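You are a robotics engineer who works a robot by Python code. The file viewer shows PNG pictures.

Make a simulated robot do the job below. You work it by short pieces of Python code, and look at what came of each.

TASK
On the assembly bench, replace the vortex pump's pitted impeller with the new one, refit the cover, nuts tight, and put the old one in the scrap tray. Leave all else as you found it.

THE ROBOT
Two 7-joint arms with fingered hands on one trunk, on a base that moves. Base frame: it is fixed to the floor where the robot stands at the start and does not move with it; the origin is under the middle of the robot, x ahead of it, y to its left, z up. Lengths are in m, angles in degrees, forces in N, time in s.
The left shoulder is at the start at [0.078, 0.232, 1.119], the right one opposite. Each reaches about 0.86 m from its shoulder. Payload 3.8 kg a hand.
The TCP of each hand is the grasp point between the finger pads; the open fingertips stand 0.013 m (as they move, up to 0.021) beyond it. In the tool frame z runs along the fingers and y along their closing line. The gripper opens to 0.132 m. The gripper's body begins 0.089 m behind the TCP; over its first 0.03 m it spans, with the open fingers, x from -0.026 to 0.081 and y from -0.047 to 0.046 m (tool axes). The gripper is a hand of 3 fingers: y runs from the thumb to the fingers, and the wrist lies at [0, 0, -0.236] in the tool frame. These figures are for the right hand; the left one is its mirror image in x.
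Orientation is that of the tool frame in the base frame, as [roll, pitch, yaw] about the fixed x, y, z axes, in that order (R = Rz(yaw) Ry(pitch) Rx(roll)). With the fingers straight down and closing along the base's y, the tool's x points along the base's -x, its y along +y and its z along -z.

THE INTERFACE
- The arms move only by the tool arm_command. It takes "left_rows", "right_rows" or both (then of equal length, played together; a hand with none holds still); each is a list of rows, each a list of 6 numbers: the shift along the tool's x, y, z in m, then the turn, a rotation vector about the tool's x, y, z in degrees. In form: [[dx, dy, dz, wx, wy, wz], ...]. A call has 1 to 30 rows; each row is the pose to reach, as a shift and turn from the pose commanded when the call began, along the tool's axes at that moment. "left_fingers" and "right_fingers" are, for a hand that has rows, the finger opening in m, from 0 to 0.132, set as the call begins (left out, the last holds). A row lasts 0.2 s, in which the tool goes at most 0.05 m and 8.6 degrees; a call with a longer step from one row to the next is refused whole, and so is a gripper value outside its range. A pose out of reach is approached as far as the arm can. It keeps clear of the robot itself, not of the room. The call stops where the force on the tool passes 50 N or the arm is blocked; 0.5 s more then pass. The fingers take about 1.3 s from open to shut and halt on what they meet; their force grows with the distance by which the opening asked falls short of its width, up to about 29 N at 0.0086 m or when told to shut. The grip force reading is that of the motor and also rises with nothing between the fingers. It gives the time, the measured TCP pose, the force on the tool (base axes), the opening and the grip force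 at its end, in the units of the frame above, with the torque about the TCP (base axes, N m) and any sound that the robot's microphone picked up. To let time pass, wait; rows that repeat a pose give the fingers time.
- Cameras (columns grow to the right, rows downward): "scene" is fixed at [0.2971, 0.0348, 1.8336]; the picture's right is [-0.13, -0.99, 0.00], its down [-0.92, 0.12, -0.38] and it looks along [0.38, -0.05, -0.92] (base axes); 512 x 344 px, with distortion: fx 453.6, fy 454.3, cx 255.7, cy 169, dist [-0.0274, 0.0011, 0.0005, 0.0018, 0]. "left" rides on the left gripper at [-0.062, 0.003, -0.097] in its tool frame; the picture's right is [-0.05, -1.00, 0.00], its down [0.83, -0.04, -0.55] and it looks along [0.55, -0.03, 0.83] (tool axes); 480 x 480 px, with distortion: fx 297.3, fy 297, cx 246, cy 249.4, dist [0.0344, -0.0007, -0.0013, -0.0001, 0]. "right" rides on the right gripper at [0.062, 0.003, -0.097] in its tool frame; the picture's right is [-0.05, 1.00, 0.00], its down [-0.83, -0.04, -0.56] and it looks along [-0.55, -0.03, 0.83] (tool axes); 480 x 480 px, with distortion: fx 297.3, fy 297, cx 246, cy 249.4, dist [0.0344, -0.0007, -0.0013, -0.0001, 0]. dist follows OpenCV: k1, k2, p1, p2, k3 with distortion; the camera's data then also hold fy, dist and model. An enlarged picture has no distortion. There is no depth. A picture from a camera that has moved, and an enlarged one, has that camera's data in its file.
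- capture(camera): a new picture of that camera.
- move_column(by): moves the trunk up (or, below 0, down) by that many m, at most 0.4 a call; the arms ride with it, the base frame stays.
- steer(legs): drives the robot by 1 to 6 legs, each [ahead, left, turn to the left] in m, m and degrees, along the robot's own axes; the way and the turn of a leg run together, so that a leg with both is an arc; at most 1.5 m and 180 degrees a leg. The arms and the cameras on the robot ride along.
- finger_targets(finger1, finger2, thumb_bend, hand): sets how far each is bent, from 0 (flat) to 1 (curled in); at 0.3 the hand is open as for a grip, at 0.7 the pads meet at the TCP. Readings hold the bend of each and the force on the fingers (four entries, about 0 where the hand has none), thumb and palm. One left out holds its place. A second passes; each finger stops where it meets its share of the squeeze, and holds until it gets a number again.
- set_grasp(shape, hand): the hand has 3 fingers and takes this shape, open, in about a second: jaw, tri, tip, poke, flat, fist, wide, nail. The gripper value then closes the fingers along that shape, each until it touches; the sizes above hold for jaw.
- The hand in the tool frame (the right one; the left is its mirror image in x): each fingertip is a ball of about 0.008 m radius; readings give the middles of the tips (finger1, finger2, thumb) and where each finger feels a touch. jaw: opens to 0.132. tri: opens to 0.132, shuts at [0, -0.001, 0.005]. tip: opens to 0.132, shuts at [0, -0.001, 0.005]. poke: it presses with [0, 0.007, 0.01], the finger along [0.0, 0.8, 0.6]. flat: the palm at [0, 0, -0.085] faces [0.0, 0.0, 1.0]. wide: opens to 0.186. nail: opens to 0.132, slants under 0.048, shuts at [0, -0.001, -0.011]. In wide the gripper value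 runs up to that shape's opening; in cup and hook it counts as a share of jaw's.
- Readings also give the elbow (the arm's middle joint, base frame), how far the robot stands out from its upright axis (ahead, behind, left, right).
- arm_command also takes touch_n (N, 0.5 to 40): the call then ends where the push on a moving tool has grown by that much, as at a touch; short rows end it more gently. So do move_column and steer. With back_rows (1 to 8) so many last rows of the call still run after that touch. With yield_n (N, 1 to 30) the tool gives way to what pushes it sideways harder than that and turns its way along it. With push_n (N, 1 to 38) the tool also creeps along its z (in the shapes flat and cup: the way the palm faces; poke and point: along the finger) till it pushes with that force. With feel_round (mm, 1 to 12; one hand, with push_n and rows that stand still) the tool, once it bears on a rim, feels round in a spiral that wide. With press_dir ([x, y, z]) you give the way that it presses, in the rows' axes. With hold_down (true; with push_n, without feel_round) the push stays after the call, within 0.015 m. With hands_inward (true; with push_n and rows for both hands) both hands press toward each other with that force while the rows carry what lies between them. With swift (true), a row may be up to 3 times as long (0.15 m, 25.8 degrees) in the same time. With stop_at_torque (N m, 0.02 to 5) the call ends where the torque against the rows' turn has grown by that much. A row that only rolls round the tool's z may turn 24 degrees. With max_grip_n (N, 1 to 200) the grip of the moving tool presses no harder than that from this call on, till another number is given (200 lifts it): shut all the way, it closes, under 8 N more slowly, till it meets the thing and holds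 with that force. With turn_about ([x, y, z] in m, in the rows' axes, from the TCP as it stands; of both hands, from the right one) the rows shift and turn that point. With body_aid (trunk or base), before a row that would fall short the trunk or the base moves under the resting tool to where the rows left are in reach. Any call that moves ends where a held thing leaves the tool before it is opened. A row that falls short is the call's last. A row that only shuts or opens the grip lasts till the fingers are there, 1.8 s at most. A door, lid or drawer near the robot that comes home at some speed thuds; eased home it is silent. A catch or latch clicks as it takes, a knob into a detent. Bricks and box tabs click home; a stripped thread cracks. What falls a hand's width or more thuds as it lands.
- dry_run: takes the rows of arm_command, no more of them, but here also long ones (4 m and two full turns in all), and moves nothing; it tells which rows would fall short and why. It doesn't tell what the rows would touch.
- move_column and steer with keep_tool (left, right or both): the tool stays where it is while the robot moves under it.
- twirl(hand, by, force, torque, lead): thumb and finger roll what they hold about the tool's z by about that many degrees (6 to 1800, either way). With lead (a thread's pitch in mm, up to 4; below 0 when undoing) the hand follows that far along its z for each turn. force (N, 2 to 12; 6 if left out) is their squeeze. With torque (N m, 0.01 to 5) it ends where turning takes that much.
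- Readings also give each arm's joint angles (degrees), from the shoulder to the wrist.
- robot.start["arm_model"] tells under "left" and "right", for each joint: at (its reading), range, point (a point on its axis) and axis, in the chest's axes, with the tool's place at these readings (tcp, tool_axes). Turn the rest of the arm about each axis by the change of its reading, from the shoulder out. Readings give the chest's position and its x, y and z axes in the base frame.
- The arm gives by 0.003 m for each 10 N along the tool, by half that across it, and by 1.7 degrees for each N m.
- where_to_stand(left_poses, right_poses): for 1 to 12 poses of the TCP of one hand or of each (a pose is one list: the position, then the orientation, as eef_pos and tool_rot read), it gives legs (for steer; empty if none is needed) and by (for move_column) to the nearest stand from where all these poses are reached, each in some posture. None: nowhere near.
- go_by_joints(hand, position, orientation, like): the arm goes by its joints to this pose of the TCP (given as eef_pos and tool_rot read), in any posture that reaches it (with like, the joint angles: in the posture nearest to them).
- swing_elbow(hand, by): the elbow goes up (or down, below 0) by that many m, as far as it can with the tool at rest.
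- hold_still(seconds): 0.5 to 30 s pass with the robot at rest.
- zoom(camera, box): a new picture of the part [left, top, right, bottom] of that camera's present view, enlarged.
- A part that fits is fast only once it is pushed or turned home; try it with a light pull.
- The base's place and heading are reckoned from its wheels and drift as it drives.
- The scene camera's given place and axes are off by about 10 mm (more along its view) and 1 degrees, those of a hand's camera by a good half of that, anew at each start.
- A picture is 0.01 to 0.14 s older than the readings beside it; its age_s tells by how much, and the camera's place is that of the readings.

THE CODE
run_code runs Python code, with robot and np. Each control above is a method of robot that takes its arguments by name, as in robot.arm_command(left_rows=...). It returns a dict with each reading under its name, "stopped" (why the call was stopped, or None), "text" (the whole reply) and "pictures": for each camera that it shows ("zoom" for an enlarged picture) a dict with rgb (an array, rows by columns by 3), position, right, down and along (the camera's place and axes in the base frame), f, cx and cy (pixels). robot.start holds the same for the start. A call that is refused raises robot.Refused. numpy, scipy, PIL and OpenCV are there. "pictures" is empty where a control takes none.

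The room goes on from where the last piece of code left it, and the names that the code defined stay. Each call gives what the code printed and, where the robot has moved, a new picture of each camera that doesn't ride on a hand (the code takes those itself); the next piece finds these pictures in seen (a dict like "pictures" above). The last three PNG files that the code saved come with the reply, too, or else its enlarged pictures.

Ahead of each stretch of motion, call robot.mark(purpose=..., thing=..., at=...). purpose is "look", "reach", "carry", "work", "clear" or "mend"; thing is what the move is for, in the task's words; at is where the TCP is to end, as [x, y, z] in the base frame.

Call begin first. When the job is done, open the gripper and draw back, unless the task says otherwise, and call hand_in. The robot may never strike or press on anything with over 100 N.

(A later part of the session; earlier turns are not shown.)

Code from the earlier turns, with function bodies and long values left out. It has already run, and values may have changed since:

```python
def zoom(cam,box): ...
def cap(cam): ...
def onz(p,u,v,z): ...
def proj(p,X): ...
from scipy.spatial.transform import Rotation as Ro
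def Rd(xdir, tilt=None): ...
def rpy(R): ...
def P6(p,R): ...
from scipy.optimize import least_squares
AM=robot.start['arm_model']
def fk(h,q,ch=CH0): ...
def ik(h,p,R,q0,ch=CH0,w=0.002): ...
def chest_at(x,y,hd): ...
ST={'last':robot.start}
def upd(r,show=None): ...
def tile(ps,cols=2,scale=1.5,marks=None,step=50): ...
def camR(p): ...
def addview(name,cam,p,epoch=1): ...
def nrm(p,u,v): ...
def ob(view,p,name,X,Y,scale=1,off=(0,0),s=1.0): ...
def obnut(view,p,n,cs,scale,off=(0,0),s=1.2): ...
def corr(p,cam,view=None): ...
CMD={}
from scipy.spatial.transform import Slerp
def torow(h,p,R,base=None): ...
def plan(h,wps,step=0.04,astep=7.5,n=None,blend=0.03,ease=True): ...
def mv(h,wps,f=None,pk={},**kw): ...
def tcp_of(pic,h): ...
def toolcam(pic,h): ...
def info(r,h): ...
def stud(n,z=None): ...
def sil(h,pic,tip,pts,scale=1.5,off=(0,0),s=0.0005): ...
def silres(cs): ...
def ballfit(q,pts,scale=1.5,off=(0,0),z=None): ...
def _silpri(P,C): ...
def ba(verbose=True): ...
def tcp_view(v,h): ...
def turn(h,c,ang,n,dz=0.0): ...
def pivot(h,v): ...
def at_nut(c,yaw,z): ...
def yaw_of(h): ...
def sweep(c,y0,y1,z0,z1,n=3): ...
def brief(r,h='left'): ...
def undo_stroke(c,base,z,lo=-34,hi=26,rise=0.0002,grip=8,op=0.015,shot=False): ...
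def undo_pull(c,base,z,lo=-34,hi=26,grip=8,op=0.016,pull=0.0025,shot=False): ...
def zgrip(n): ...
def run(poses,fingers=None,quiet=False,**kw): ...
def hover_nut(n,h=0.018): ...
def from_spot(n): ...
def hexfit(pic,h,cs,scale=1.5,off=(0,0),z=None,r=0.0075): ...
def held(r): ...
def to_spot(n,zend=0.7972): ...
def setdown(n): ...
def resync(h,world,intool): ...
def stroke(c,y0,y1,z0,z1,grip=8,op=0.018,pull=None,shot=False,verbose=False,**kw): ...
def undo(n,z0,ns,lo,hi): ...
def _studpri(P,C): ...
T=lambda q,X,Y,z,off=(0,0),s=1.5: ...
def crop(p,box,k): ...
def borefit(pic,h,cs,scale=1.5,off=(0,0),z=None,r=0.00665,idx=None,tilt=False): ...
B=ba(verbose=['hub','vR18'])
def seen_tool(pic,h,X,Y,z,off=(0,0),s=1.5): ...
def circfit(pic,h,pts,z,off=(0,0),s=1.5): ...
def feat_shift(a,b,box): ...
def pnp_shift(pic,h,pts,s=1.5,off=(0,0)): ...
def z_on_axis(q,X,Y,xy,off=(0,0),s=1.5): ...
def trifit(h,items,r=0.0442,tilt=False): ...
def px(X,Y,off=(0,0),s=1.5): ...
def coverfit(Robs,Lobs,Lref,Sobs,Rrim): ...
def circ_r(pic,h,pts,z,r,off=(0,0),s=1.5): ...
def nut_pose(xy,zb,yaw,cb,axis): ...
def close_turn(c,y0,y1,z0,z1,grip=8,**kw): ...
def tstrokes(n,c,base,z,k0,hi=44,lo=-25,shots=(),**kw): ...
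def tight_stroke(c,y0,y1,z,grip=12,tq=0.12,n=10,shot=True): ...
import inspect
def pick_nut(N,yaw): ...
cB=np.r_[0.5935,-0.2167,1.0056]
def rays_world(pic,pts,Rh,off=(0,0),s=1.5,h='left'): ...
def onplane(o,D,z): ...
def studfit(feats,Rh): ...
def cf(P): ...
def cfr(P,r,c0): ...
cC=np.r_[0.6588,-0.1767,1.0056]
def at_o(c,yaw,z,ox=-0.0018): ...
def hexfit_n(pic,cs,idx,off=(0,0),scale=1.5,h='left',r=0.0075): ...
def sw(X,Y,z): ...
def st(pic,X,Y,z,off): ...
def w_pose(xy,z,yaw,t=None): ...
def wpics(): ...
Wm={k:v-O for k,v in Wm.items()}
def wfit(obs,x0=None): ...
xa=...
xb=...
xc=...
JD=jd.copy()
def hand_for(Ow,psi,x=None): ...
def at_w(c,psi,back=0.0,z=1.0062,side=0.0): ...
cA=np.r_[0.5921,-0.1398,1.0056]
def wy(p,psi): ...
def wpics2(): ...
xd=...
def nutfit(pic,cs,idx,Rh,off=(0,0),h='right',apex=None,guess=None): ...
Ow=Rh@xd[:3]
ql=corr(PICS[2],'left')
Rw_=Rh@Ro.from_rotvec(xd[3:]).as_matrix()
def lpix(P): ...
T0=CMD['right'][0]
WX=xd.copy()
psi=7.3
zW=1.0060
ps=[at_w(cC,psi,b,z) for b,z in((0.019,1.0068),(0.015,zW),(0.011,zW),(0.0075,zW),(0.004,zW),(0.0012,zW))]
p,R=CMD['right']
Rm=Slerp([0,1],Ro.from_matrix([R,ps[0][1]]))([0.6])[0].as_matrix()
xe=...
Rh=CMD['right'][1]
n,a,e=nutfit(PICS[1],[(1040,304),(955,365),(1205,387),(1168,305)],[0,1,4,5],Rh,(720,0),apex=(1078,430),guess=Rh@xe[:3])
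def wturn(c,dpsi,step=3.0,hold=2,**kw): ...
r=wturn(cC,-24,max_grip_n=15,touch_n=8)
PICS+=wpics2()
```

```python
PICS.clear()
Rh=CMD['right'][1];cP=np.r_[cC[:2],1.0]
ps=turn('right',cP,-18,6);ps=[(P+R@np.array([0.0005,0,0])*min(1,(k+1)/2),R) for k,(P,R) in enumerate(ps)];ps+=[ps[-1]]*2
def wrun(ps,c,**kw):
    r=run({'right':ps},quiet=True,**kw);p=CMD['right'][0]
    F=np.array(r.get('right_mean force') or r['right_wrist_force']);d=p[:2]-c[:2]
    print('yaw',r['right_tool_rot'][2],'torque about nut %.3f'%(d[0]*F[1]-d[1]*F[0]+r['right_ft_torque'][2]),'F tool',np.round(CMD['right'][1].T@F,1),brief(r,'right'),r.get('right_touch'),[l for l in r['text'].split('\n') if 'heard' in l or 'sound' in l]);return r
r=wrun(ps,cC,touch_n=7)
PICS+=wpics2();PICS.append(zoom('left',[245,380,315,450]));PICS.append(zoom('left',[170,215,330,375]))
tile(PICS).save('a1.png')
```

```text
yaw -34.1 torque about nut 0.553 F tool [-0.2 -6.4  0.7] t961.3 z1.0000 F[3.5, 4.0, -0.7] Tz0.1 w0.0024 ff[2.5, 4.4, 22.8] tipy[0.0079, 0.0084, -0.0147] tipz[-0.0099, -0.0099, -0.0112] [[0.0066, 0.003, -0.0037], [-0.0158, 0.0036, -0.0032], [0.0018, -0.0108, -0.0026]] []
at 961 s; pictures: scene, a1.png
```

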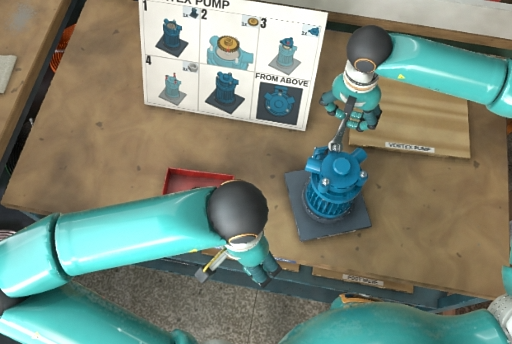

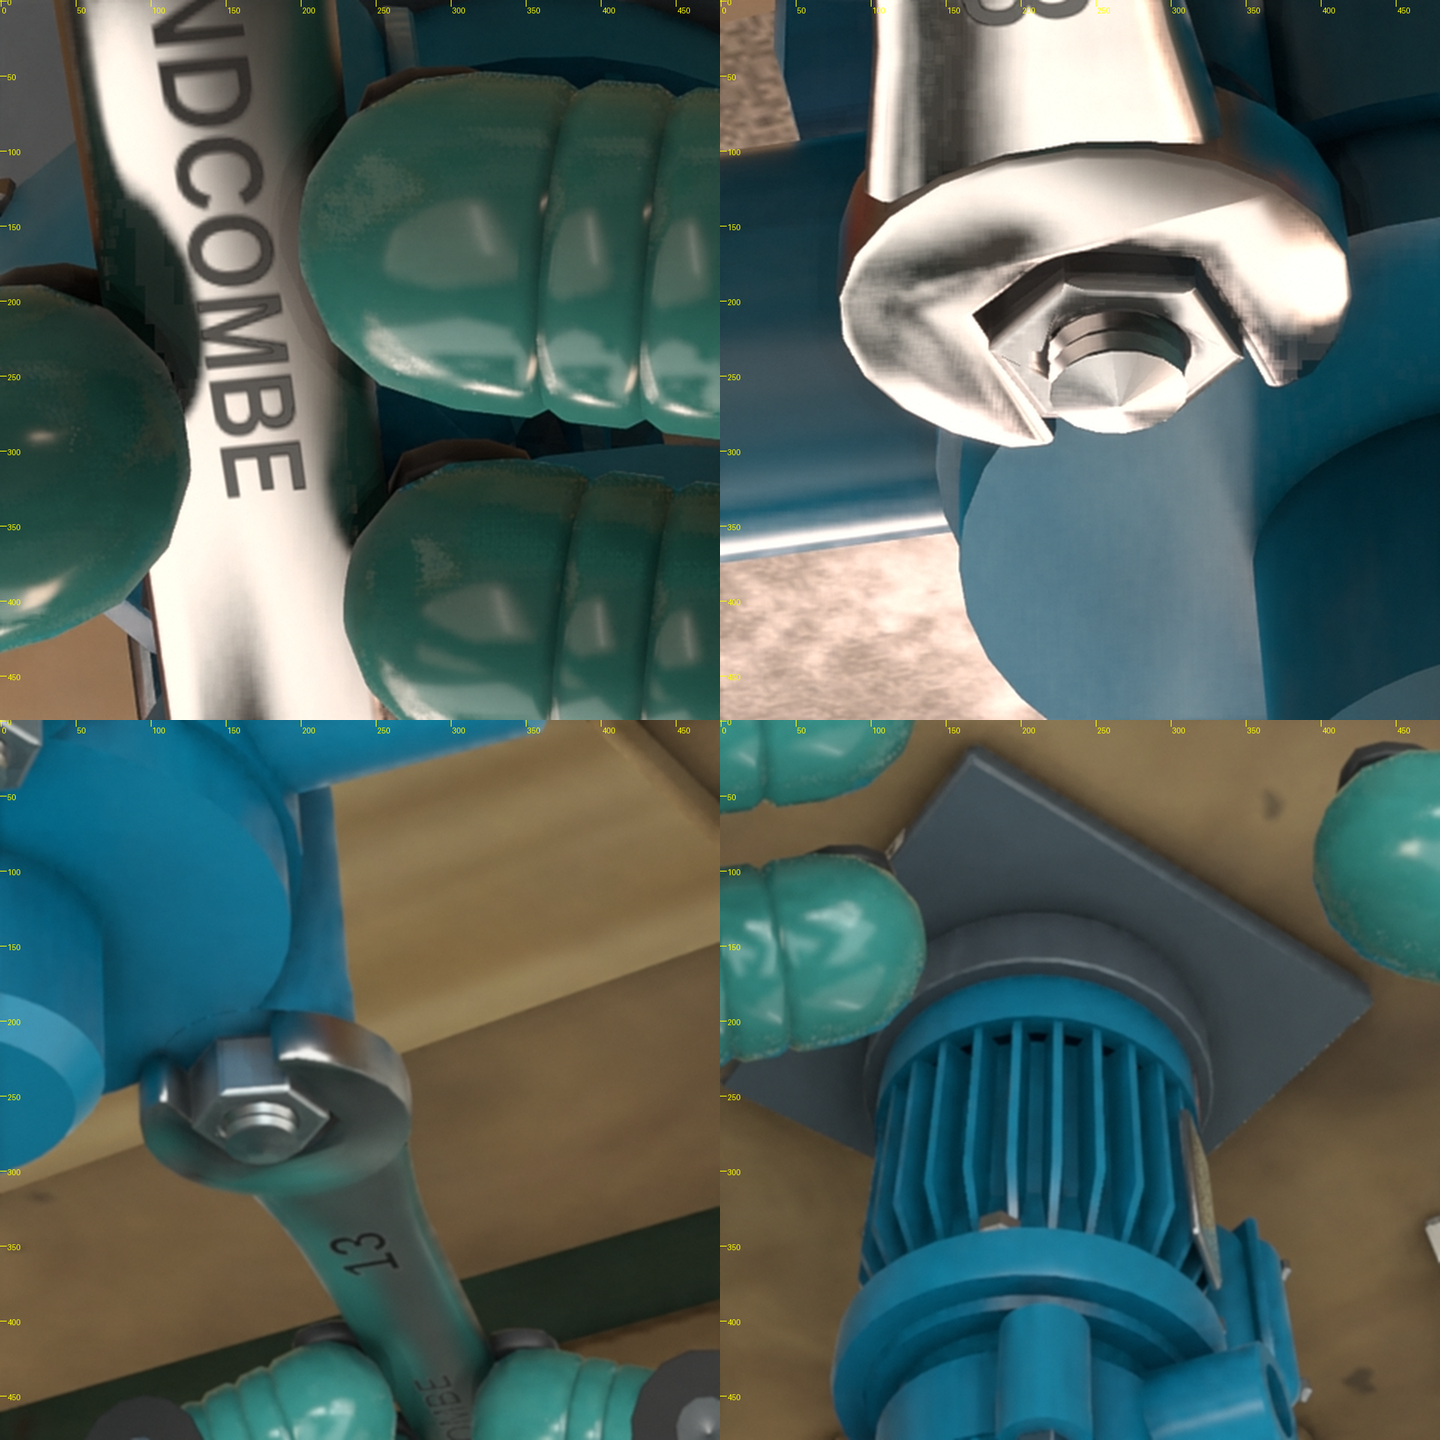

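```python
WX=xe.copy()
ps=turn('right',cP,-4,2);ps+=[ps[-1]]*2
r=wrun(ps,cC,touch_n=5)
ps=turn('right',cP,7,2);P,R=ps[-1];jw=R@Ro.from_rotvec(WX[3:]).as_matrix()@JD;jw[2]=0
ps+=[(P-jw*b+[0,0,dz],R) for b,dz in((0.003,0),(0.008,0.0003),(0.013,0.0006),(0.018,0.001))]
r=run({'right':ps},quiet=True,touch_n=None) if False else run({'right':ps},quiet=True,max_grip_n=13)
print(brief(r,'right'),r.get('right_touch'))
lC=zoom('left',[245,380,315,450]);PICS.clear()
if not r['stopped'] and min(r['right_finger forces'][i] for i in(0,1,4))>2:
    goal=at_w(cB,-38.7,0.022,1.0072)
    robot.mark(purpose='carry',thing='spanner',at=[float(x) for x in goal[0]])
    ps=plan('right',[hand_for([0.682,-0.200,1.014],-33),hand_for([0.65,-0.228,1.014],-37),goal],step=0.018,astep=6,blend=0.012)
    r=run({'right':ps},quiet=True);print(len(ps),brief(r,'right'),r.get('right_touch'))
PICS+=wpics2();PICS.append(zoom('left',[175,375,245,445]))
tile(PICS+[lC]).save('a1.png')
```

```text
yaw -37.9 torque about nut 0.627 F tool [ 1.6 -6.9  0.5] t962.3 z0.9993 F[5.7, 4.8, -0.2] Tz0.13 w0.0024 ff[4.1, 6.2, 26.2] tipy[0.0079, 0.0084, -0.0147] tipz[-0.0099, -0.0099, -0.0112] [[0.0074, 0.0037, -0.0023], [-0.0155, 0.0029, -0.0025], [0.002, -0.0097, -0.0025]] []
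t964.0 z0.9999 F[0.4, -0.9, -0.4] Tz-0.01 w0.0023 ff[3.7, 4.2, 8.2] tipy[0.0087, 0.0094, -0.007] tipz[-0.0089, -0.0087, -0.0176] [[0.0114, 0.0039, -0.0091], [-0.0112, 0.0044, -0.0093], [-0.0014, -0.0006, -0.0105]]
7 t965.9 z1.0027 F[-0.3, 0.1, -0.2] Tz-0.02 w0.0 ff[0.1, 0.0, 0.0] tipy[0.002, 0.002, -0.0037] tipz[-0.0109, -0.012, -0.0168] STOP stopped in row 7 (right hand): the held thing left the tool; the commanded pose is now the measured one None
at 966 s; pictures: scene, a1.png
```

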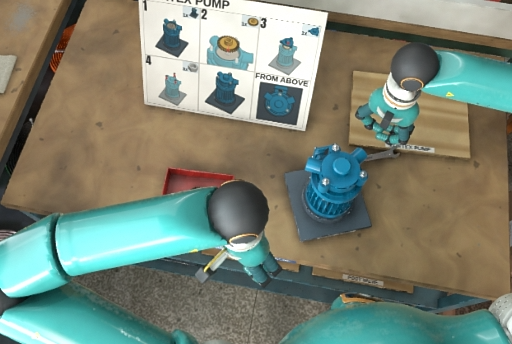

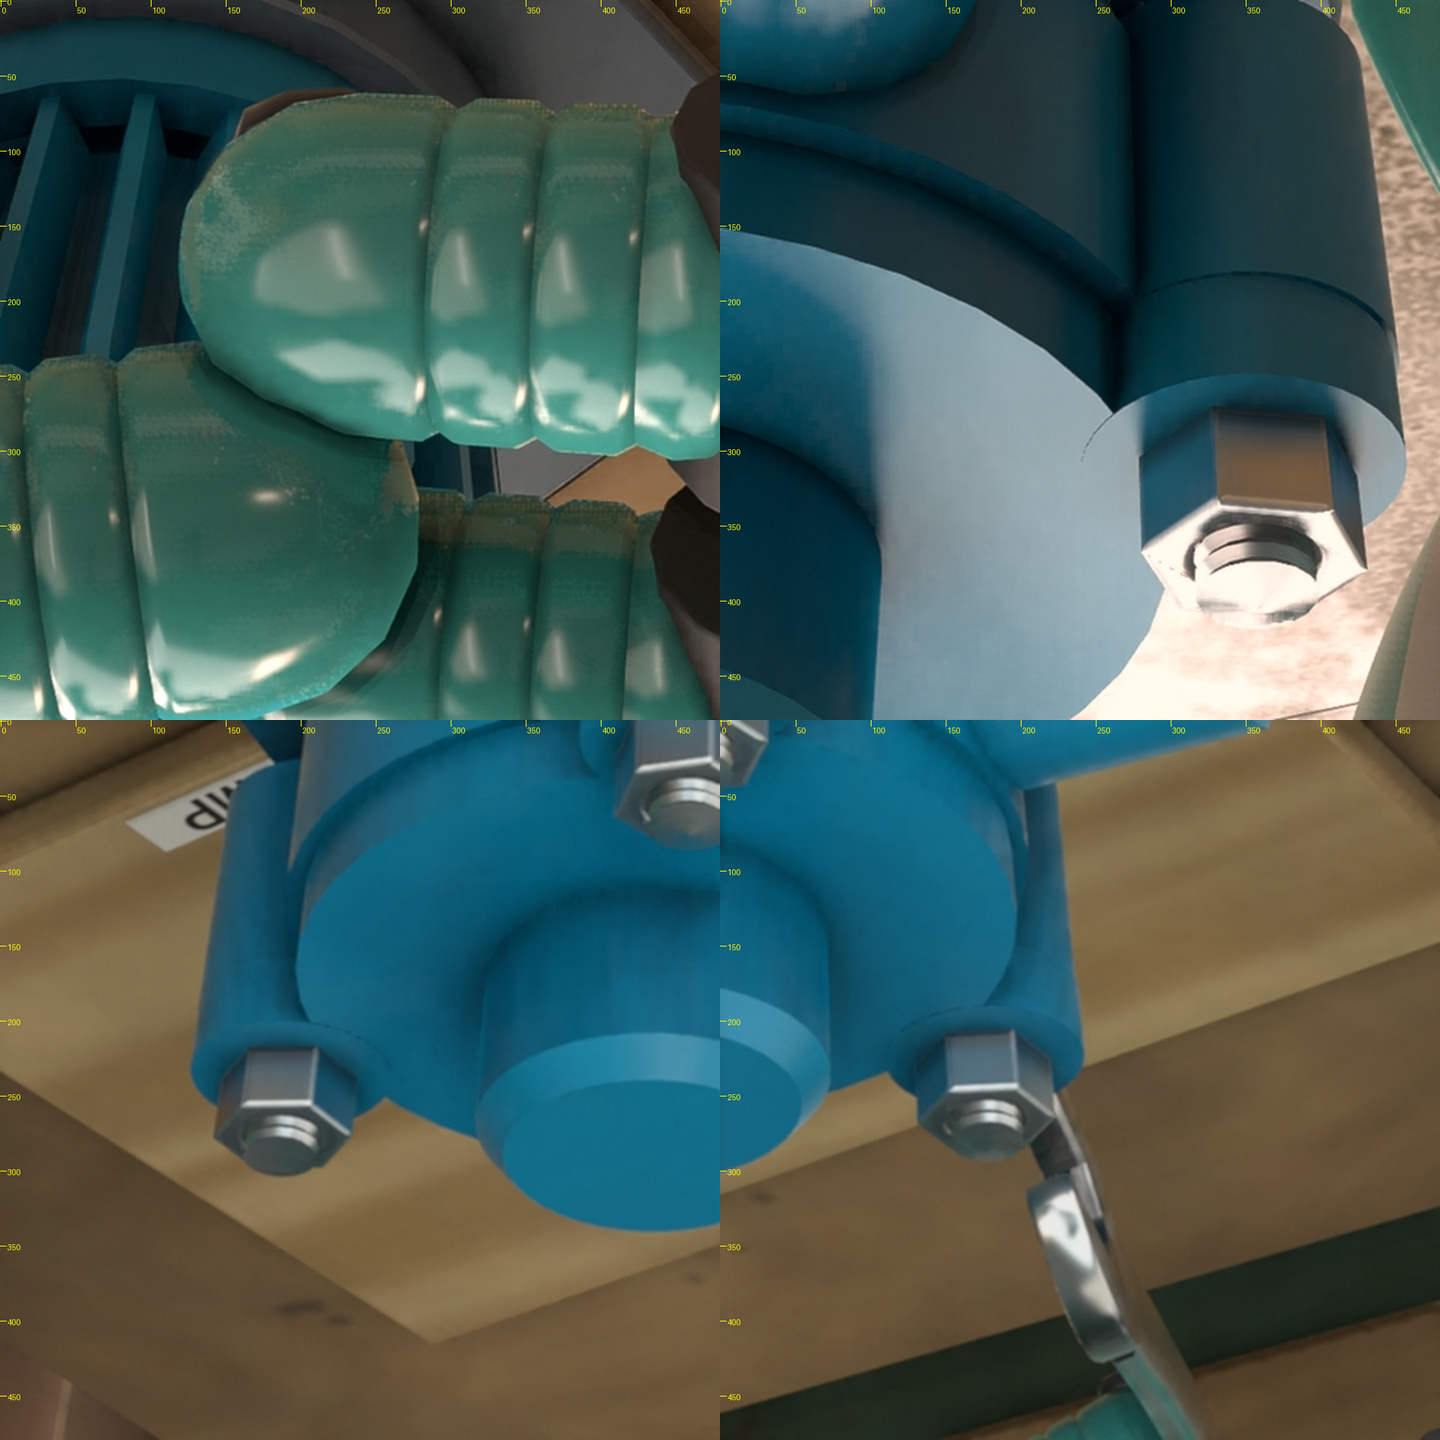

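```python
print([l for l in r['text'].split('\n') if 'heard' in l or 'sound' in l or 'thud' in l])
s50=zoom('scene',[310,110,430,200]);R50=cap('right');L50=cap('left')
tile([s50,R50,L50]).save('a1.png');print(CMD['right'][0],rpy(CMD['right'][1]))
```

```text
[]
[ 0.6774 -0.2685  1.0027] [178.8682  -1.9885 -38.0516]
at 966 s; pictures: a1.png
```

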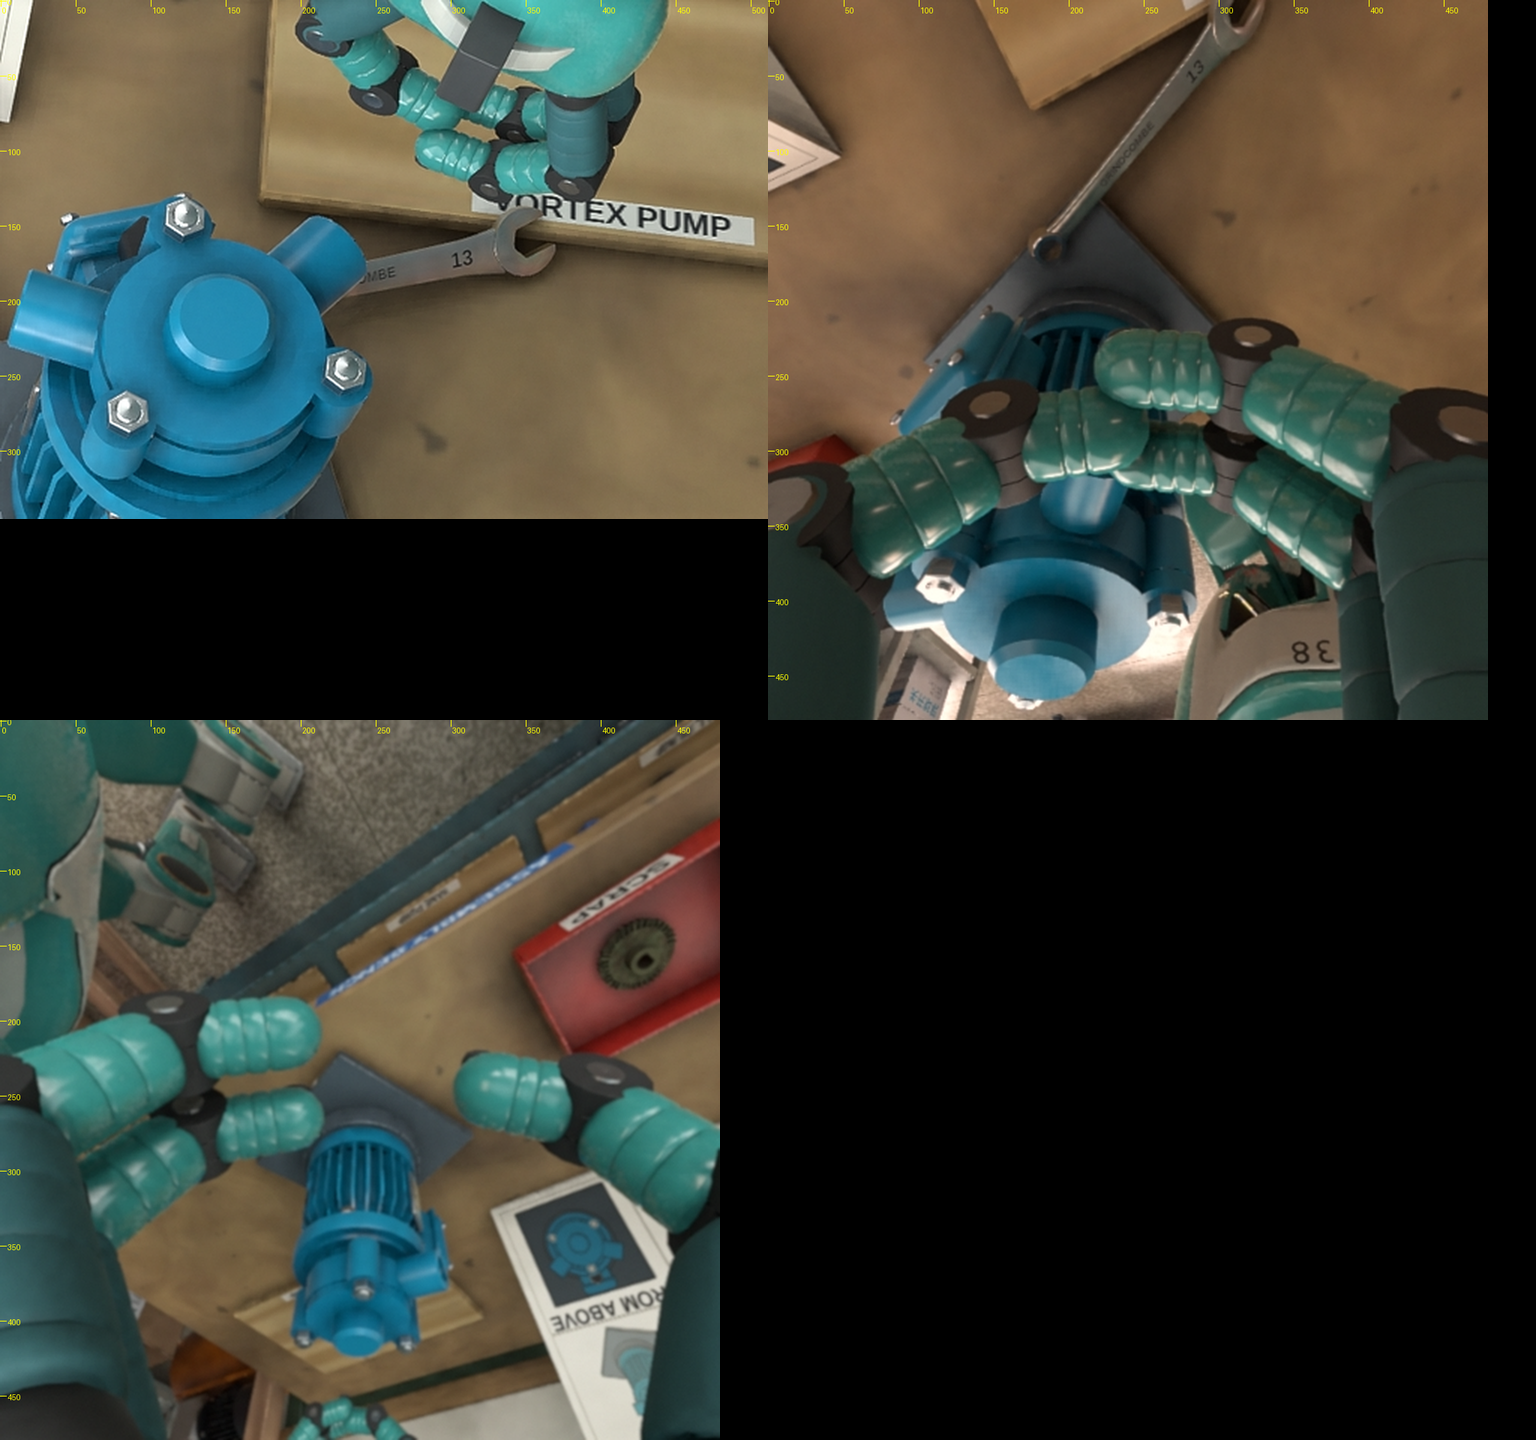

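```python
s51=zoom('scene',[360,136,408,168]);r51a=zoom('right',[160,100,250,190]);r51b=zoom('right',[250,0,340,90]);l51=zoom('left',[150,330,230,410])
tile([s51,r51a,r51b,l51]).save('a1.png')
```

```text
at 966 s; pictures: a1.png
```

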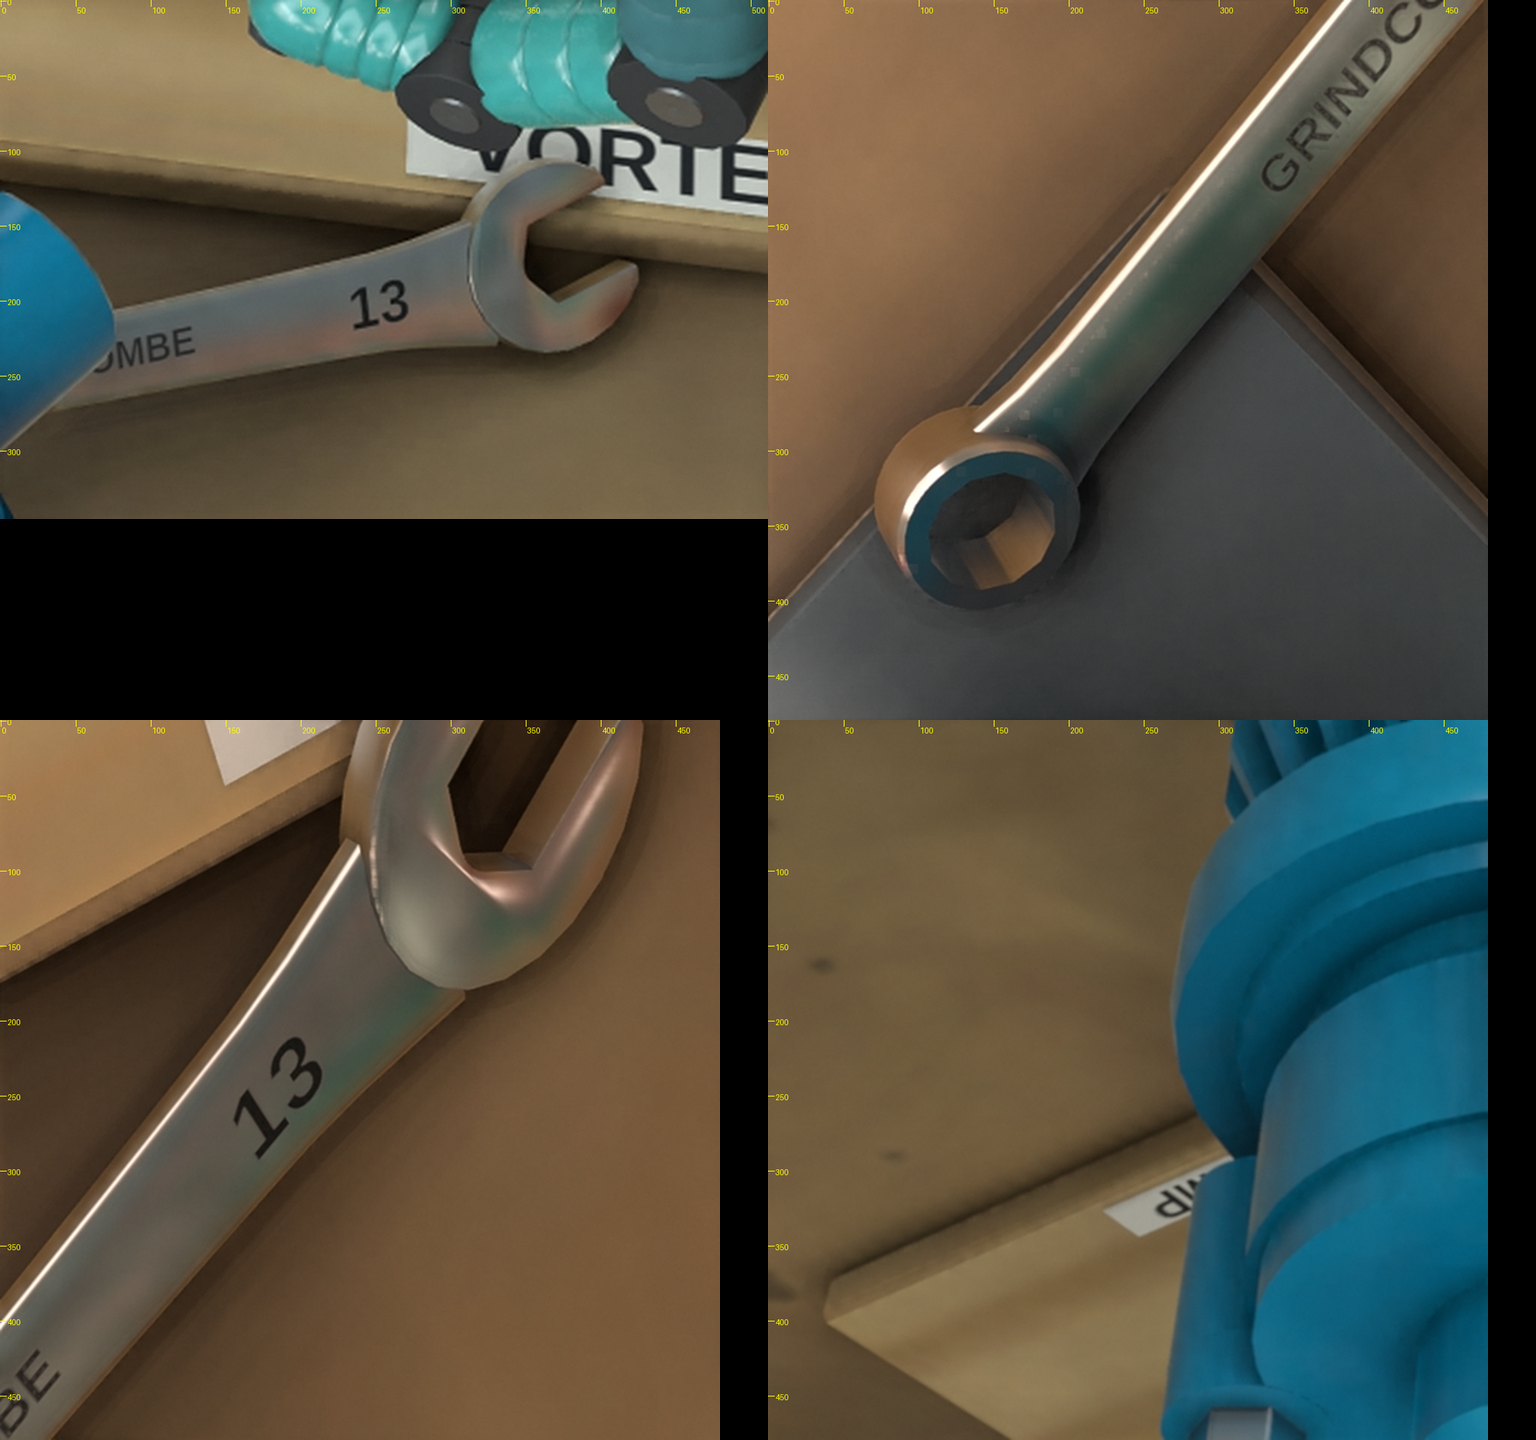

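```python
def worldcam(pic,h,pose_):
    q=toolcam(pic,h);P,R=pose_
    q.update(position=P+R@np.array(q['position']),right=R@np.array(q['right']),down=R@np.array(q['down']),along=R@np.array(q['along']));return q
# right hand's true place from nuts B and C in its picture
def tp_(pic,off,pts): return np.array([((X-off[0])/1.5-.5,(Y-off[1])/1.5-.5) for X,Y in pts])
HP=CMD['right']
qr=worldcam(R50,'right',HP);print('apex C,B seen at (940,590),(1167,622); predicted',np.round((proj(qr,np.array([np.r_[cC[:2],1.0087],np.r_[cB[:2],1.0087]]))+.5)*1.5+[768,0],1).tolist())
def wfit_w(obs,x0):
    def f(x):
        R=Ro.from_rotvec(x[3:6]).as_matrix()@Rd(x0[6]);out=[]
        for q,off,d,w in obs:
            P=np.array([x[:3]+R@Wm[k] for k in d]);out+=list(w*(proj(q,P)-tp_(None,off,d.values())).ravel()*1.5)
        return np.array(out)
    s=least_squares(f,x0[:6],x_scale=[1e-3]*3+[0.02]*3);R=Ro.from_rotvec(s.x[3:]).as_matrix()@Rd(x0[6])
    print(np.round(s.fun,1));return s.x[:3],R
obs=[(corr(s51,'scene'),(0,0),dict(J2=(527,227),J3=(604,181),J0=(557,303),J1=(637,272),E1=(189,327),E0=(194,353)),0.5),
     (worldcam(r51b,'right',HP),(0,720),dict(J2=(447,786),J0=(532,869),E1=(42,1351),E0=(61,1375)),1),
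     (worldcam(r51a,'right',HP),(768,0),dict(D1=(1356,52),D0=(1384,81)),1)]
Ow,Rw_=wfit_w(obs,np.r_[0.70,-0.37,0.812,0,0,0,105]);print(Ow,rpy(Rw_))
for s_ in(0,0.073,0.152): print(s_,Ow+Rw_@[s_,0,0.0028])
qa=worldcam(r51a,'right',HP);print('ring top pred',(proj(qa,np.array([Ow+Rw_@[0.152,0,-0.0018]]))+.5)*1.5+[768,0])
print('plate corner',onz(qa,*tp_(None,(768,0),[(1190,178)])[0],0.8073),B['x']['p_fr'],B['x']['p_fl'],B['x']['p_nl'])
print('pipe end',[onz(corr(s50,'scene'),X/1.5-.5,Y/1.5-.5,0.975) for X,Y in((318,216),(366,266))])
```

```text
apex C,B seen at (940,590),(1167,622); predicted [[945.3, 596.3], [1178.2, 632.6]]
[-0.2 -2.  -1.8  0.4 -0.3 -0.4 -2.  -5.1  0.6  1.2 -0.3  1.6  0.4  1.  -0.1  2.1 -0.1 -4.1  3.7 -1.2  0.   4.6 -2.2 -2.3]
[ 0.7092 -0.3696  0.8118] [144.8429  -3.5698  95.6835]
0 [ 0.7108 -0.3693  0.8095]
0.073 [ 0.7036 -0.2968  0.8141]
0.152 [ 0.6958 -0.2183  0.819 ]
ring top pred [[985.373  522.3036]]
plate corner [ 0.703  -0.2588  0.8073] [ 0.7011 -0.2583  0.8112] [ 0.6966 -0.0913  0.8113] [ 0.5287 -0.0943  0.8113]
pipe end [array([ 0.6646, -0.2299,  0.975 ]), array([ 0.6427, -0.2421,  0.975 ])]
at 966 s; pictures: none, as the robot has not moved
```

```python
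def Rlev(h):
    a=np.radians(h);z=np.array([np.cos(a),np.sin(a),0]);x=np.array([np.sin(a),-np.cos(a),0]);return np.c_[x,np.cross(z,x),z]
def lev(c,psi,back=0):
    R=Rlev(psi-90);a=np.radians(psi);b=np.radians(psi-16)
    return (np.r_[c[:2],1.003]+0.073*np.array([np.cos(a),np.sin(a),0])+back*np.array([np.cos(b),np.sin(b),0])-0.0047*R[:,2],R)
def P6_(x): return [float(v) for v in np.r_[x[0],rpy(x[1])]]
sets={'A125':[lev(cA,125,0.022),lev(cA,125),lev(cA,100),lev(cA,78)],'A65':[lev(cA,65,0.022),lev(cA,65),lev(cA,20)],
'B173':[lev(cB,173,0.022),lev(cB,173),lev(cB,150),lev(cB,127)],'B233':[lev(cB,233,0.022),lev(cB,233),lev(cB,210),lev(cB,187)]}
for k,v in sets.items(): print(k,robot.where_to_stand(right_poses=[P6_(x) for x in v])['text'][:200])
for a,b in(('A125','B173'),('A125','B233')): print(a,b,robot.where_to_stand(right_poses=[P6_(x) for x in sets[a]+sets[b]])['text'][:200])
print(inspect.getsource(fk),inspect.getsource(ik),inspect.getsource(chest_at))
print(robot.start['arm_model']['right'])
```

```text
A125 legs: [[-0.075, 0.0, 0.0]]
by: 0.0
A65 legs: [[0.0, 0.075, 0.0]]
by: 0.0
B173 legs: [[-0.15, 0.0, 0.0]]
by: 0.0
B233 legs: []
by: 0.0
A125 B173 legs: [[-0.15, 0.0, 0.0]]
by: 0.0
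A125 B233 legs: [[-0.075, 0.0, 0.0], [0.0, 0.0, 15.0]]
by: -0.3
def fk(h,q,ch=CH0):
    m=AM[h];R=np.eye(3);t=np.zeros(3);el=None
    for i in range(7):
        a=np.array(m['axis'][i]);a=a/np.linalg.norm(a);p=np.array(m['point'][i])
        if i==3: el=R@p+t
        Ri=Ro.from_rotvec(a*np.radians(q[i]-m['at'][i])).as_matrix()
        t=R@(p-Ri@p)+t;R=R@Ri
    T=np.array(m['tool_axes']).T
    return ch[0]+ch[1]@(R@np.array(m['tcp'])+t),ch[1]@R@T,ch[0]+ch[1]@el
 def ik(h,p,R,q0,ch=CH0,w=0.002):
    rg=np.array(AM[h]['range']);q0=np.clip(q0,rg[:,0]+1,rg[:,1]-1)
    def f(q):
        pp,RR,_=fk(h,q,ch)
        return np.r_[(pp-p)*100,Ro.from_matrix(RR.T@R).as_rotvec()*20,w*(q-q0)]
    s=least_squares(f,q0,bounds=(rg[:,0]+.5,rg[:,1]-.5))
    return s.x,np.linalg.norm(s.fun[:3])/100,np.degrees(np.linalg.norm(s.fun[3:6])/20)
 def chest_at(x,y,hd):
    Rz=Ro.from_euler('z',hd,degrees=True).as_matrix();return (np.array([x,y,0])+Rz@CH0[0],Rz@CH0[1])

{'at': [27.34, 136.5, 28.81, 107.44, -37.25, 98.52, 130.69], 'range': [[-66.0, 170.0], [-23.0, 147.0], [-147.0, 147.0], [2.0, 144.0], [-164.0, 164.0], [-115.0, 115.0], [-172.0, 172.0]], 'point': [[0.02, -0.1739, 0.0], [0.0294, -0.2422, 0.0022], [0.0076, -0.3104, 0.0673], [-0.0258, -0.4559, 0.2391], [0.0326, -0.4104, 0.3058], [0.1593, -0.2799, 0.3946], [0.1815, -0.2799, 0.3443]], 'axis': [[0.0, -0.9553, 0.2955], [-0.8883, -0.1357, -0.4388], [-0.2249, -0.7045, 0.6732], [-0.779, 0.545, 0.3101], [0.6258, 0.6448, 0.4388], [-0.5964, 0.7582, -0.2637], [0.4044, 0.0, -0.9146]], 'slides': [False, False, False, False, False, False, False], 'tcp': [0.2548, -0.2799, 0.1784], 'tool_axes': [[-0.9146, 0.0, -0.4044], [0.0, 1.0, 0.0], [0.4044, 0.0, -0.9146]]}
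at 966 s; pictures: scene
```

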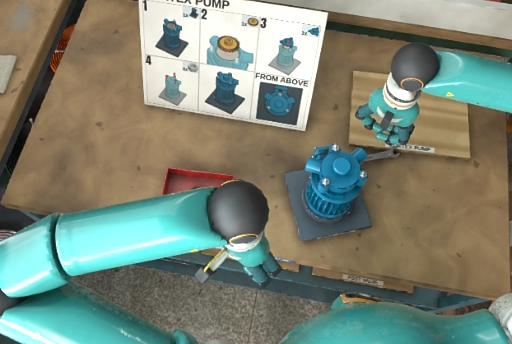

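```python
last=ST['last'];q0=np.array(last['right_joint angles']);chn=(np.array(last['chest position']),np.array(last['chest axes']).T)
print(q0,fk('right',q0,chn)[0],CMD['right'][0])
def trace(path,q,ch,lab=''):
    for k,(P,R) in enumerate(path):
        q,e,er=ik('right',P,R,q,ch,w=0.003)
        if k%4==3 or k==len(path)-1 or e>0.003: print(lab,k,np.round(q),round(e,4),round(er,1),'elbow',np.round(fk('right',q,ch)[2],2))
    return q
def seg(a,b,n):
    sl=Slerp([0,1],Ro.from_matrix([a[1],b[1]]));return [(a[0]+(b[0]-a[0])*k/n,sl([k/n])[0].as_matrix()) for k in range(1,n+1)]
pick=(np.array([0.7036,-0.2968,0.821]),Rd(-84.3))
q=trace(seg(CMD['right'],pick,4),q0,chn,'pick')
up=(np.array([0.68,-0.35,1.0]),Rd(-84.3))
q=trace(seg(pick,up,4),q,chn,'up')
for back in(0.2,0.28):
    print('BACK',back)
    ch2=(chn[0]-[back,0,0],chn[1]);u2=(up[0]-[back,0,0],up[1])
    pre=lev(cB,173,0.022)
    mid=(np.array([0.49,-0.28,1.01]),Rlev(20))
    qq=trace(seg(u2,mid,12)+seg(mid,pre,8),q,ch2,'toB')
    qq=trace([lev(cB,y) for y in range(173,125,-6)],qq,ch2,'B')
    qq=trace(seg(lev(cB,130,0.022),lev(cA,125,0.022),4)+[lev(cA,y) for y in range(125,77,-6)],qq,ch2,'A')
```

```text
[124.8  63.6 -81.  103.3 -72.2  92.   14.8] [ 0.6772 -0.27    1.0031] [ 0.6774 -0.2685  1.0027]
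pick 3 [108.  61. -91. 101. -86.  73.  57.] 0.0 0.0 elbow [ 0.55 -0.54  1.14]
up 3 [123.  76. -83. 105. -71.  91.  50.] 0.0 0.0 elbow [ 0.49 -0.58  1.22]
BACK 0.2
toB 3 [120.  88. -80. 131. -96.  70.  65.] 0.0 0.0 elbow [ 0.24 -0.62  1.22]
toB 7 [  53.   39.   -0.  143. -143.  102.   35.] 0.0127 2.9 elbow [ 0.25 -0.53  0.89]
toB 8 [  46.   38.    0.  143. -147.   90.   30.] 0.0226 4.3 elbow [ 0.22 -0.54  0.87]
toB 9 [  38.   35.    0.  143. -153.   73.   24.] 0.0281 4.4 elbow [ 0.18 -0.53  0.84]
toB 10 [  29.   24.   -0.  143. -160.   59.   13.] 0.0239 3.9 elbow [ 0.12 -0.49  0.8 ]
toB 11 [  23.   13.   -0.  143. -162.   49.    1.] 0.0131 2.6 elbow [ 0.09 -0.44  0.78]
toB 12 [  25.   23.    1.  143. -152.   49.    5.] 0.0034 0.7 elbow [ 0.1  -0.49  0.8 ]
toB 15 [  29.   42.   -0.  131. -108.   36.  -17.] 0.0 0.0 elbow [ 0.14 -0.57  0.86]
toB 19 [ 46.  36.  -1. 104. -67.  64. -54.] 0.0 0.0 elbow [ 0.22 -0.53  0.87]
B 3 [ 42.  35.  -4. 116. -89.  46. -37.] 0.0 0.0 elbow [ 0.2  -0.53  0.85]
B 7 [  38.   13.   -6.  128. -144.   50.  -10.] 0.0 0.0 elbow [ 0.17 -0.42  0.8 ]
A 3 [  35.  -22.   -8.  122. -163.   52.  -32.] 0.0024 1.9 elbow [ 0.12 -0.23  0.81]
A 5 [  35.  -22.   -6.  121. -163.   48.  -33.] 0.0061 4.7 elbow [ 0.12 -0.23  0.81]
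A 6 [  34.  -22.   -7.  118. -163.   41.  -34.] 0.0117 9.2 elbow [ 0.11 -0.23  0.81]
A 7 [  34.  -22.   -7.  115. -163.   34.  -36.] 0.0172 13.5 elbow [ 0.11 -0.23  0.81]
A 8 [  33.  -22.   -8.  112. -163.   27.  -37.] 0.0225 17.6 elbow [ 0.11 -0.23  0.81]
A 9 [  33.  -22.   -8.  108. -163.   19.  -39.] 0.0275 21.6 elbow [ 0.11 -0.23  0.81]
A 10 [  34.  -22.   -8.  104. -163.   11.  -41.] 0.0322 25.5 elbow [ 0.11 -0.23  0.81]
A 11 [  35.  -22.   -7.   99. -163.    3.  -43.] 0.0366 29.3 elbow [ 0.12 -0.23  0.81]
BACK 0.28
toB 3 [120.  85. -81. 126. -96.  69.  62.] 0.0 0.0 elbow [ 0.17 -0.62  1.21]
toB 7 [ 105.   88.  -79.  139. -145.   56.   86.] 0.0 0.0 elbow [ 0.16 -0.64  1.18]
toB 11 [  35.   17.    0.  132. -163.   51.    5.] 0.0 0.0 elbow [ 0.08 -0.44  0.8 ]
toB 15 [  41.   38.   -2.  115. -101.   39.  -28.] 0.0 0.0 elbow [ 0.12 -0.54  0.86]
toB 19 [ 58.  32.  -1.  83. -68.  71. -61.] 0.0 0.0 elbow [ 0.2  -0.49  0.89]
B 3 [ 53.  31.  -3.  97. -85.  51. -48.] 0.0 0.0 elbow [ 0.17 -0.49  0.87]
B 7 [  48.   15.   -4.  111. -137.   45.  -16.] 0.0 0.0 elbow [ 0.14 -0.41  0.82]
A 3 [  50.  -13.   -4.  107. -163.   46.  -22.] 0.0 0.0 elbow [ 0.11 -0.26  0.82]
A 6 [  49.  -22.    5.  103. -163.   39.  -35.] 0.0078 6.6 elbow [ 0.1  -0.22  0.84]
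A 7 [  49.  -22.    5.  100. -163.   32.  -36.] 0.013 10.9 elbow [ 0.09 -0.22  0.84]
A 8 [  49.  -22.    4.   97. -163.   25.  -38.] 0.0182 15.1 elbow [ 0.1  -0.22  0.84]
A 9 [  50.  -22.    5.   92. -163.   17.  -39.] 0.0233 19.1 elbow [ 0.1  -0.22  0.84]
A 10 [  51.  -22.    5.   87. -163.    9.  -41.] 0.0284 22.8 elbow [ 0.1  -0.22  0.84]
A 11 [  63.  -22.  -10.   80.  -70.  -49. -132.] 0.0 0.0 elbow [ 0.14 -0.19  0.88]
at 966 s; pictures: none, as the robot has not moved
```

```python
rg=np.array(AM['right']['range'])
def trace2(path,q,ch):
    out=[]
    for P,R in path:
        q,e,er=ik('right',P,R,q,ch,w=0.003);out.append((q,e,er,fk('right',q,ch)[2]))
    Q=np.array([o[0] for o in out]);m=np.minimum(Q-rg[:,0],rg[:,1]-Q).min(0)
    return q,f"err {max(o[1] for o in out):.4f} margins {np.round(m)} q6 {Q[:,5].min():.0f}..{Q[:,5].max():.0f} end {np.round(q)} elbow {np.round(out[-1][3],2)}"
up=(np.array([0.70,-0.37,1.0]),Rd(-84.3))
q=trace2(seg(CMD['right'],pick,4)+seg(pick,up,4),q0,chn)[0]
for sh in([0,0],[-0.12,0],[-0.18,0],[-0.15,0.06],[-0.15,-0.06]):
    ch2=(chn[0]+[sh[0],sh[1],0],chn[1]);print('SHIFT',sh)
    qq,t=trace2([up]*2,q,ch2)
    mid=(np.array([0.56,-0.33,1.02]),Rlev(83))
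    qq,t=trace2(seg(up,mid,16),qq,ch2);print(' turn',t)
    q1,t=trace2(seg(mid,lev(cB,173,0.022),4)+[lev(cB,y) for y in range(173,125,-6)],qq,ch2);print(' B173',t)
    q2,t=trace2(seg(lev(cB,130,0.022),lev(cA,185,0.022),6)+[lev(cA,y) for y in range(185,137,-6)],q1,ch2);print(' A185',t)
    q3,t=trace2(seg(mid,lev(cB,233,0.022),8)+[lev(cB,y) for y in range(233,185,-6)],qq,ch2);print(' B233',t)
print(robot.where_to_stand(right_poses=[P6_(x) for x in sets['B173']+[lev(cA,185,0.022),lev(cA,185),lev(cA,160),lev(cA,138)]])['text'][:200])
print(robot.where_to_stand(right_poses=[P6_(x) for x in sets['B233']+[lev(cA,185,0.022),lev(cA,185),lev(cA,160),lev(cA,138)]])['text'][:200])
```

```text
SHIFT [0, 0]
 turn err 0.0000 margins [48. 27. 19. 11. 92. 29. 40.] q6 32..86 end [ 120.  111. -128.  124.   22.   57. -132.] elbow [ 0.31 -0.68  1.19]
 B173 err 0.0438 margins [41.  1.  3.  1. 51. 55.  1.] q6 31..60 end [  -7.  -22.   -8.  143. -113.   57.  -72.] elbow [ 0.12 -0.25  0.83]
 A185 err 0.0409 margins [ 66.   1. 133.   1.  39.  35. 106.] q6 64..80 end [   1.  -22.  -14.  143. -125.   67.  -60.] elbow [ 0.16 -0.24  0.81]
 B233 err 0.0000 margins [ 50.  41.  20.  18. 140.  13.  34.] q6 56..102 end [ 117.   92. -124.  126.   24.   56. -138.] elbow [ 0.42 -0.65  1.19]
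SHIFT [-0.12, 0]
 turn err 0.0000 margins [50. 49. 64. 36. 90. 26. 65.] q6 38..89 end [  57.   89.  -45.  101.    7.   57. -107.] elbow [ 0.26 -0.67  1.09]
 B173 err 0.0004 margins [105.  58.  98.   1. 157.  65.  34.] q6 -42..50 end [  39.   45.  -28.  143.    5.  -42. -138.] elbow [ 0.26 -0.57  0.87]
 A185 err 0.0000 margins [ 87.  71.  75.   2. 139.  75.  33.] q6 -35..40 end [  55.   51.  -44.  138.    1.  -34. -124.] elbow [ 0.33 -0.57  0.92]
 B233 err 0.0133 margins [ 70.  63.  58.  44. 152.   1.  57.] q6 62..114 end [  89.   80.  -83.  100.   12.   62. -115.] elbow [ 0.34 -0.63  1.11]
SHIFT [-0.18, 0]
 turn err 0.0000 margins [49. 61. 62. 43. 90. 24. 82.] q6 46..91 end [ 57.  73. -31.  86. -13.  62. -90.] elbow [ 0.24 -0.64  1.03]
 B173 err 0.0000 margins [106.  74.  94.  10. 143.  59.  76.] q6 -38..56 end [ 64.  64. -53. 134. -17. -38. -96.] elbow [ 0.28 -0.61  1.  ]
 A185 err 0.0000 margins [ 96.  79.  88.  12. 148.  66.  77.] q6 -28..49 end [ 72.  59. -59. 127. -15. -28. -95.] elbow [ 0.31 -0.58  1.  ]
 B233 err 0.0327 margins [ 70.  71.  60.  38. 142.   1.  63.] q6 69..114 end [  90.   71.  -79.   84.    8.   69. -109.] elbow [ 0.32 -0.6   1.09]
SHIFT [-0.15, 0.06]
 turn err 0.0000 margins [51. 51. 63. 49. 90. 24. 67.] q6 49..91 end [  61.   88.  -50.   86.    6.   70. -105.] elbow [ 0.24 -0.61  1.09]
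 B173 err 0.0000 margins [101.  58.  97.   5. 146.  52.  45.] q6 -28..63 end [  36.   60.  -22.  139.    7.  -28. -127.] elbow [ 0.21 -0.57  0.93]
 A185 err 0.0000 margins [ 97.  66.  89.   7. 149.  63.  45.] q6 -21..52 end [  52.   64.  -40.  135.   -1.  -21. -114.] elbow [ 0.27 -0.56  0.97]
 B233 err 0.0328 margins [ 70.  64.  56.  47. 154.   1.  60.] q6 74..114 end [  87.   80.  -81.   88.   10.   74. -112.] elbow [ 0.31 -0.57  1.11]
SHIFT [-0.15, -0.06]
 turn err 0.0000 margins [48. 61. 63. 38. 90. 25. 89.] q6 36..90 end [ 52.  69. -25.  99. -22.  51. -83.] elbow [ 0.26 -0.7   1.  ]
 B173 err 0.0000 margins [ 93.  78.  79.   8. 129.  61.  80.] q6 -54..45 end [ 77.  57. -68. 136. -21. -54. -92.] elbow [ 0.36 -0.62  1.01]
 A185 err 0.0000 margins [ 90.  74.  79.   9. 140.  71.  78.] q6 -44..37 end [ 80.  51. -68. 129. -18. -41. -94.] elbow [ 0.38 -0.59  1.  ]
 B233 err 0.0157 margins [ 69.  65.  61.  39. 138.   1.  61.] q6 56..114 end [  91.   70.  -80.   95.   10.   56. -111.] elbow [ 0.35 -0.65  1.09]
legs: [[-0.15, 0.0, 0.0]]
by: 0.0
legs: []
by: -0.4
at 966 s; pictures: scene
```

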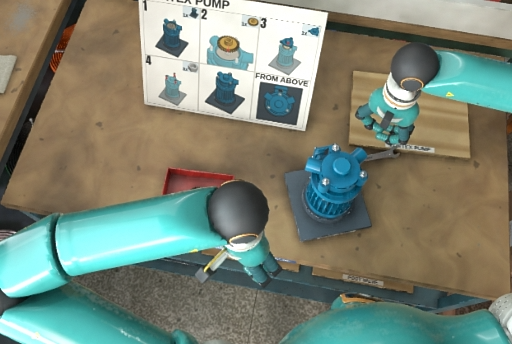

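```python
G=Ow+Rw_@[0.074,0,0.0028];GY=-84.3
robot.mark(purpose='mend',thing='spanner',at=[float(G[0]),float(G[1]),0.816])
r=run({'right':plan('right',[(np.array([0.700,-0.305,0.965]),Rd(-72))],step=0.03,astep=8)},{'right':0.04},quiet=True);print(brief(r,'right'))
r=upd(robot.set_grasp(shape='jaw',hand='right'))
ps=plan('right',[(np.r_[G[:2]+[0,-0.002],0.90],Rd(GY)),(np.r_[G[:2],0.841],Rd(GY))],step=0.022,astep=8)
r=run({'right':ps},{'right':0.022});info(r,'right')
R52=cap('right');r52a=zoom('right',[186,120,306,240]);r52b=zoom('right',[176,0,316,140]);r52c=zoom('right',[200,290,290,380])
tile([R52,r52a,r52b,r52c]).save('a1.png')
```

```text
t967.6 z0.9652 F[0.1, -0.8, 0.1] Tz-0.02 w0.0392 ff[0.0, 0.1, 0.0] tipy[0.0283, 0.0277, -0.0288] tipz[-0.0111, -0.0114, -0.012]
t 970.4 stop None | p [ 0.7024 -0.2939  0.8415] rot [-179.9, 0.3, -84.1] F [-0.2, 0.6, 0.2] T [0.03, -0.02, 0.0] w 0.0271 g 6.4
  tips [[0.0116, 0.0195, 0.0065], [-0.0121, 0.0196, 0.0053], [-0.0007, -0.0262, 0.0049]] ff [0.1, 0.0, 0.0, 0.1, 0.0, 0.0] touch None
at 970 s; pictures: scene, a1.png
```

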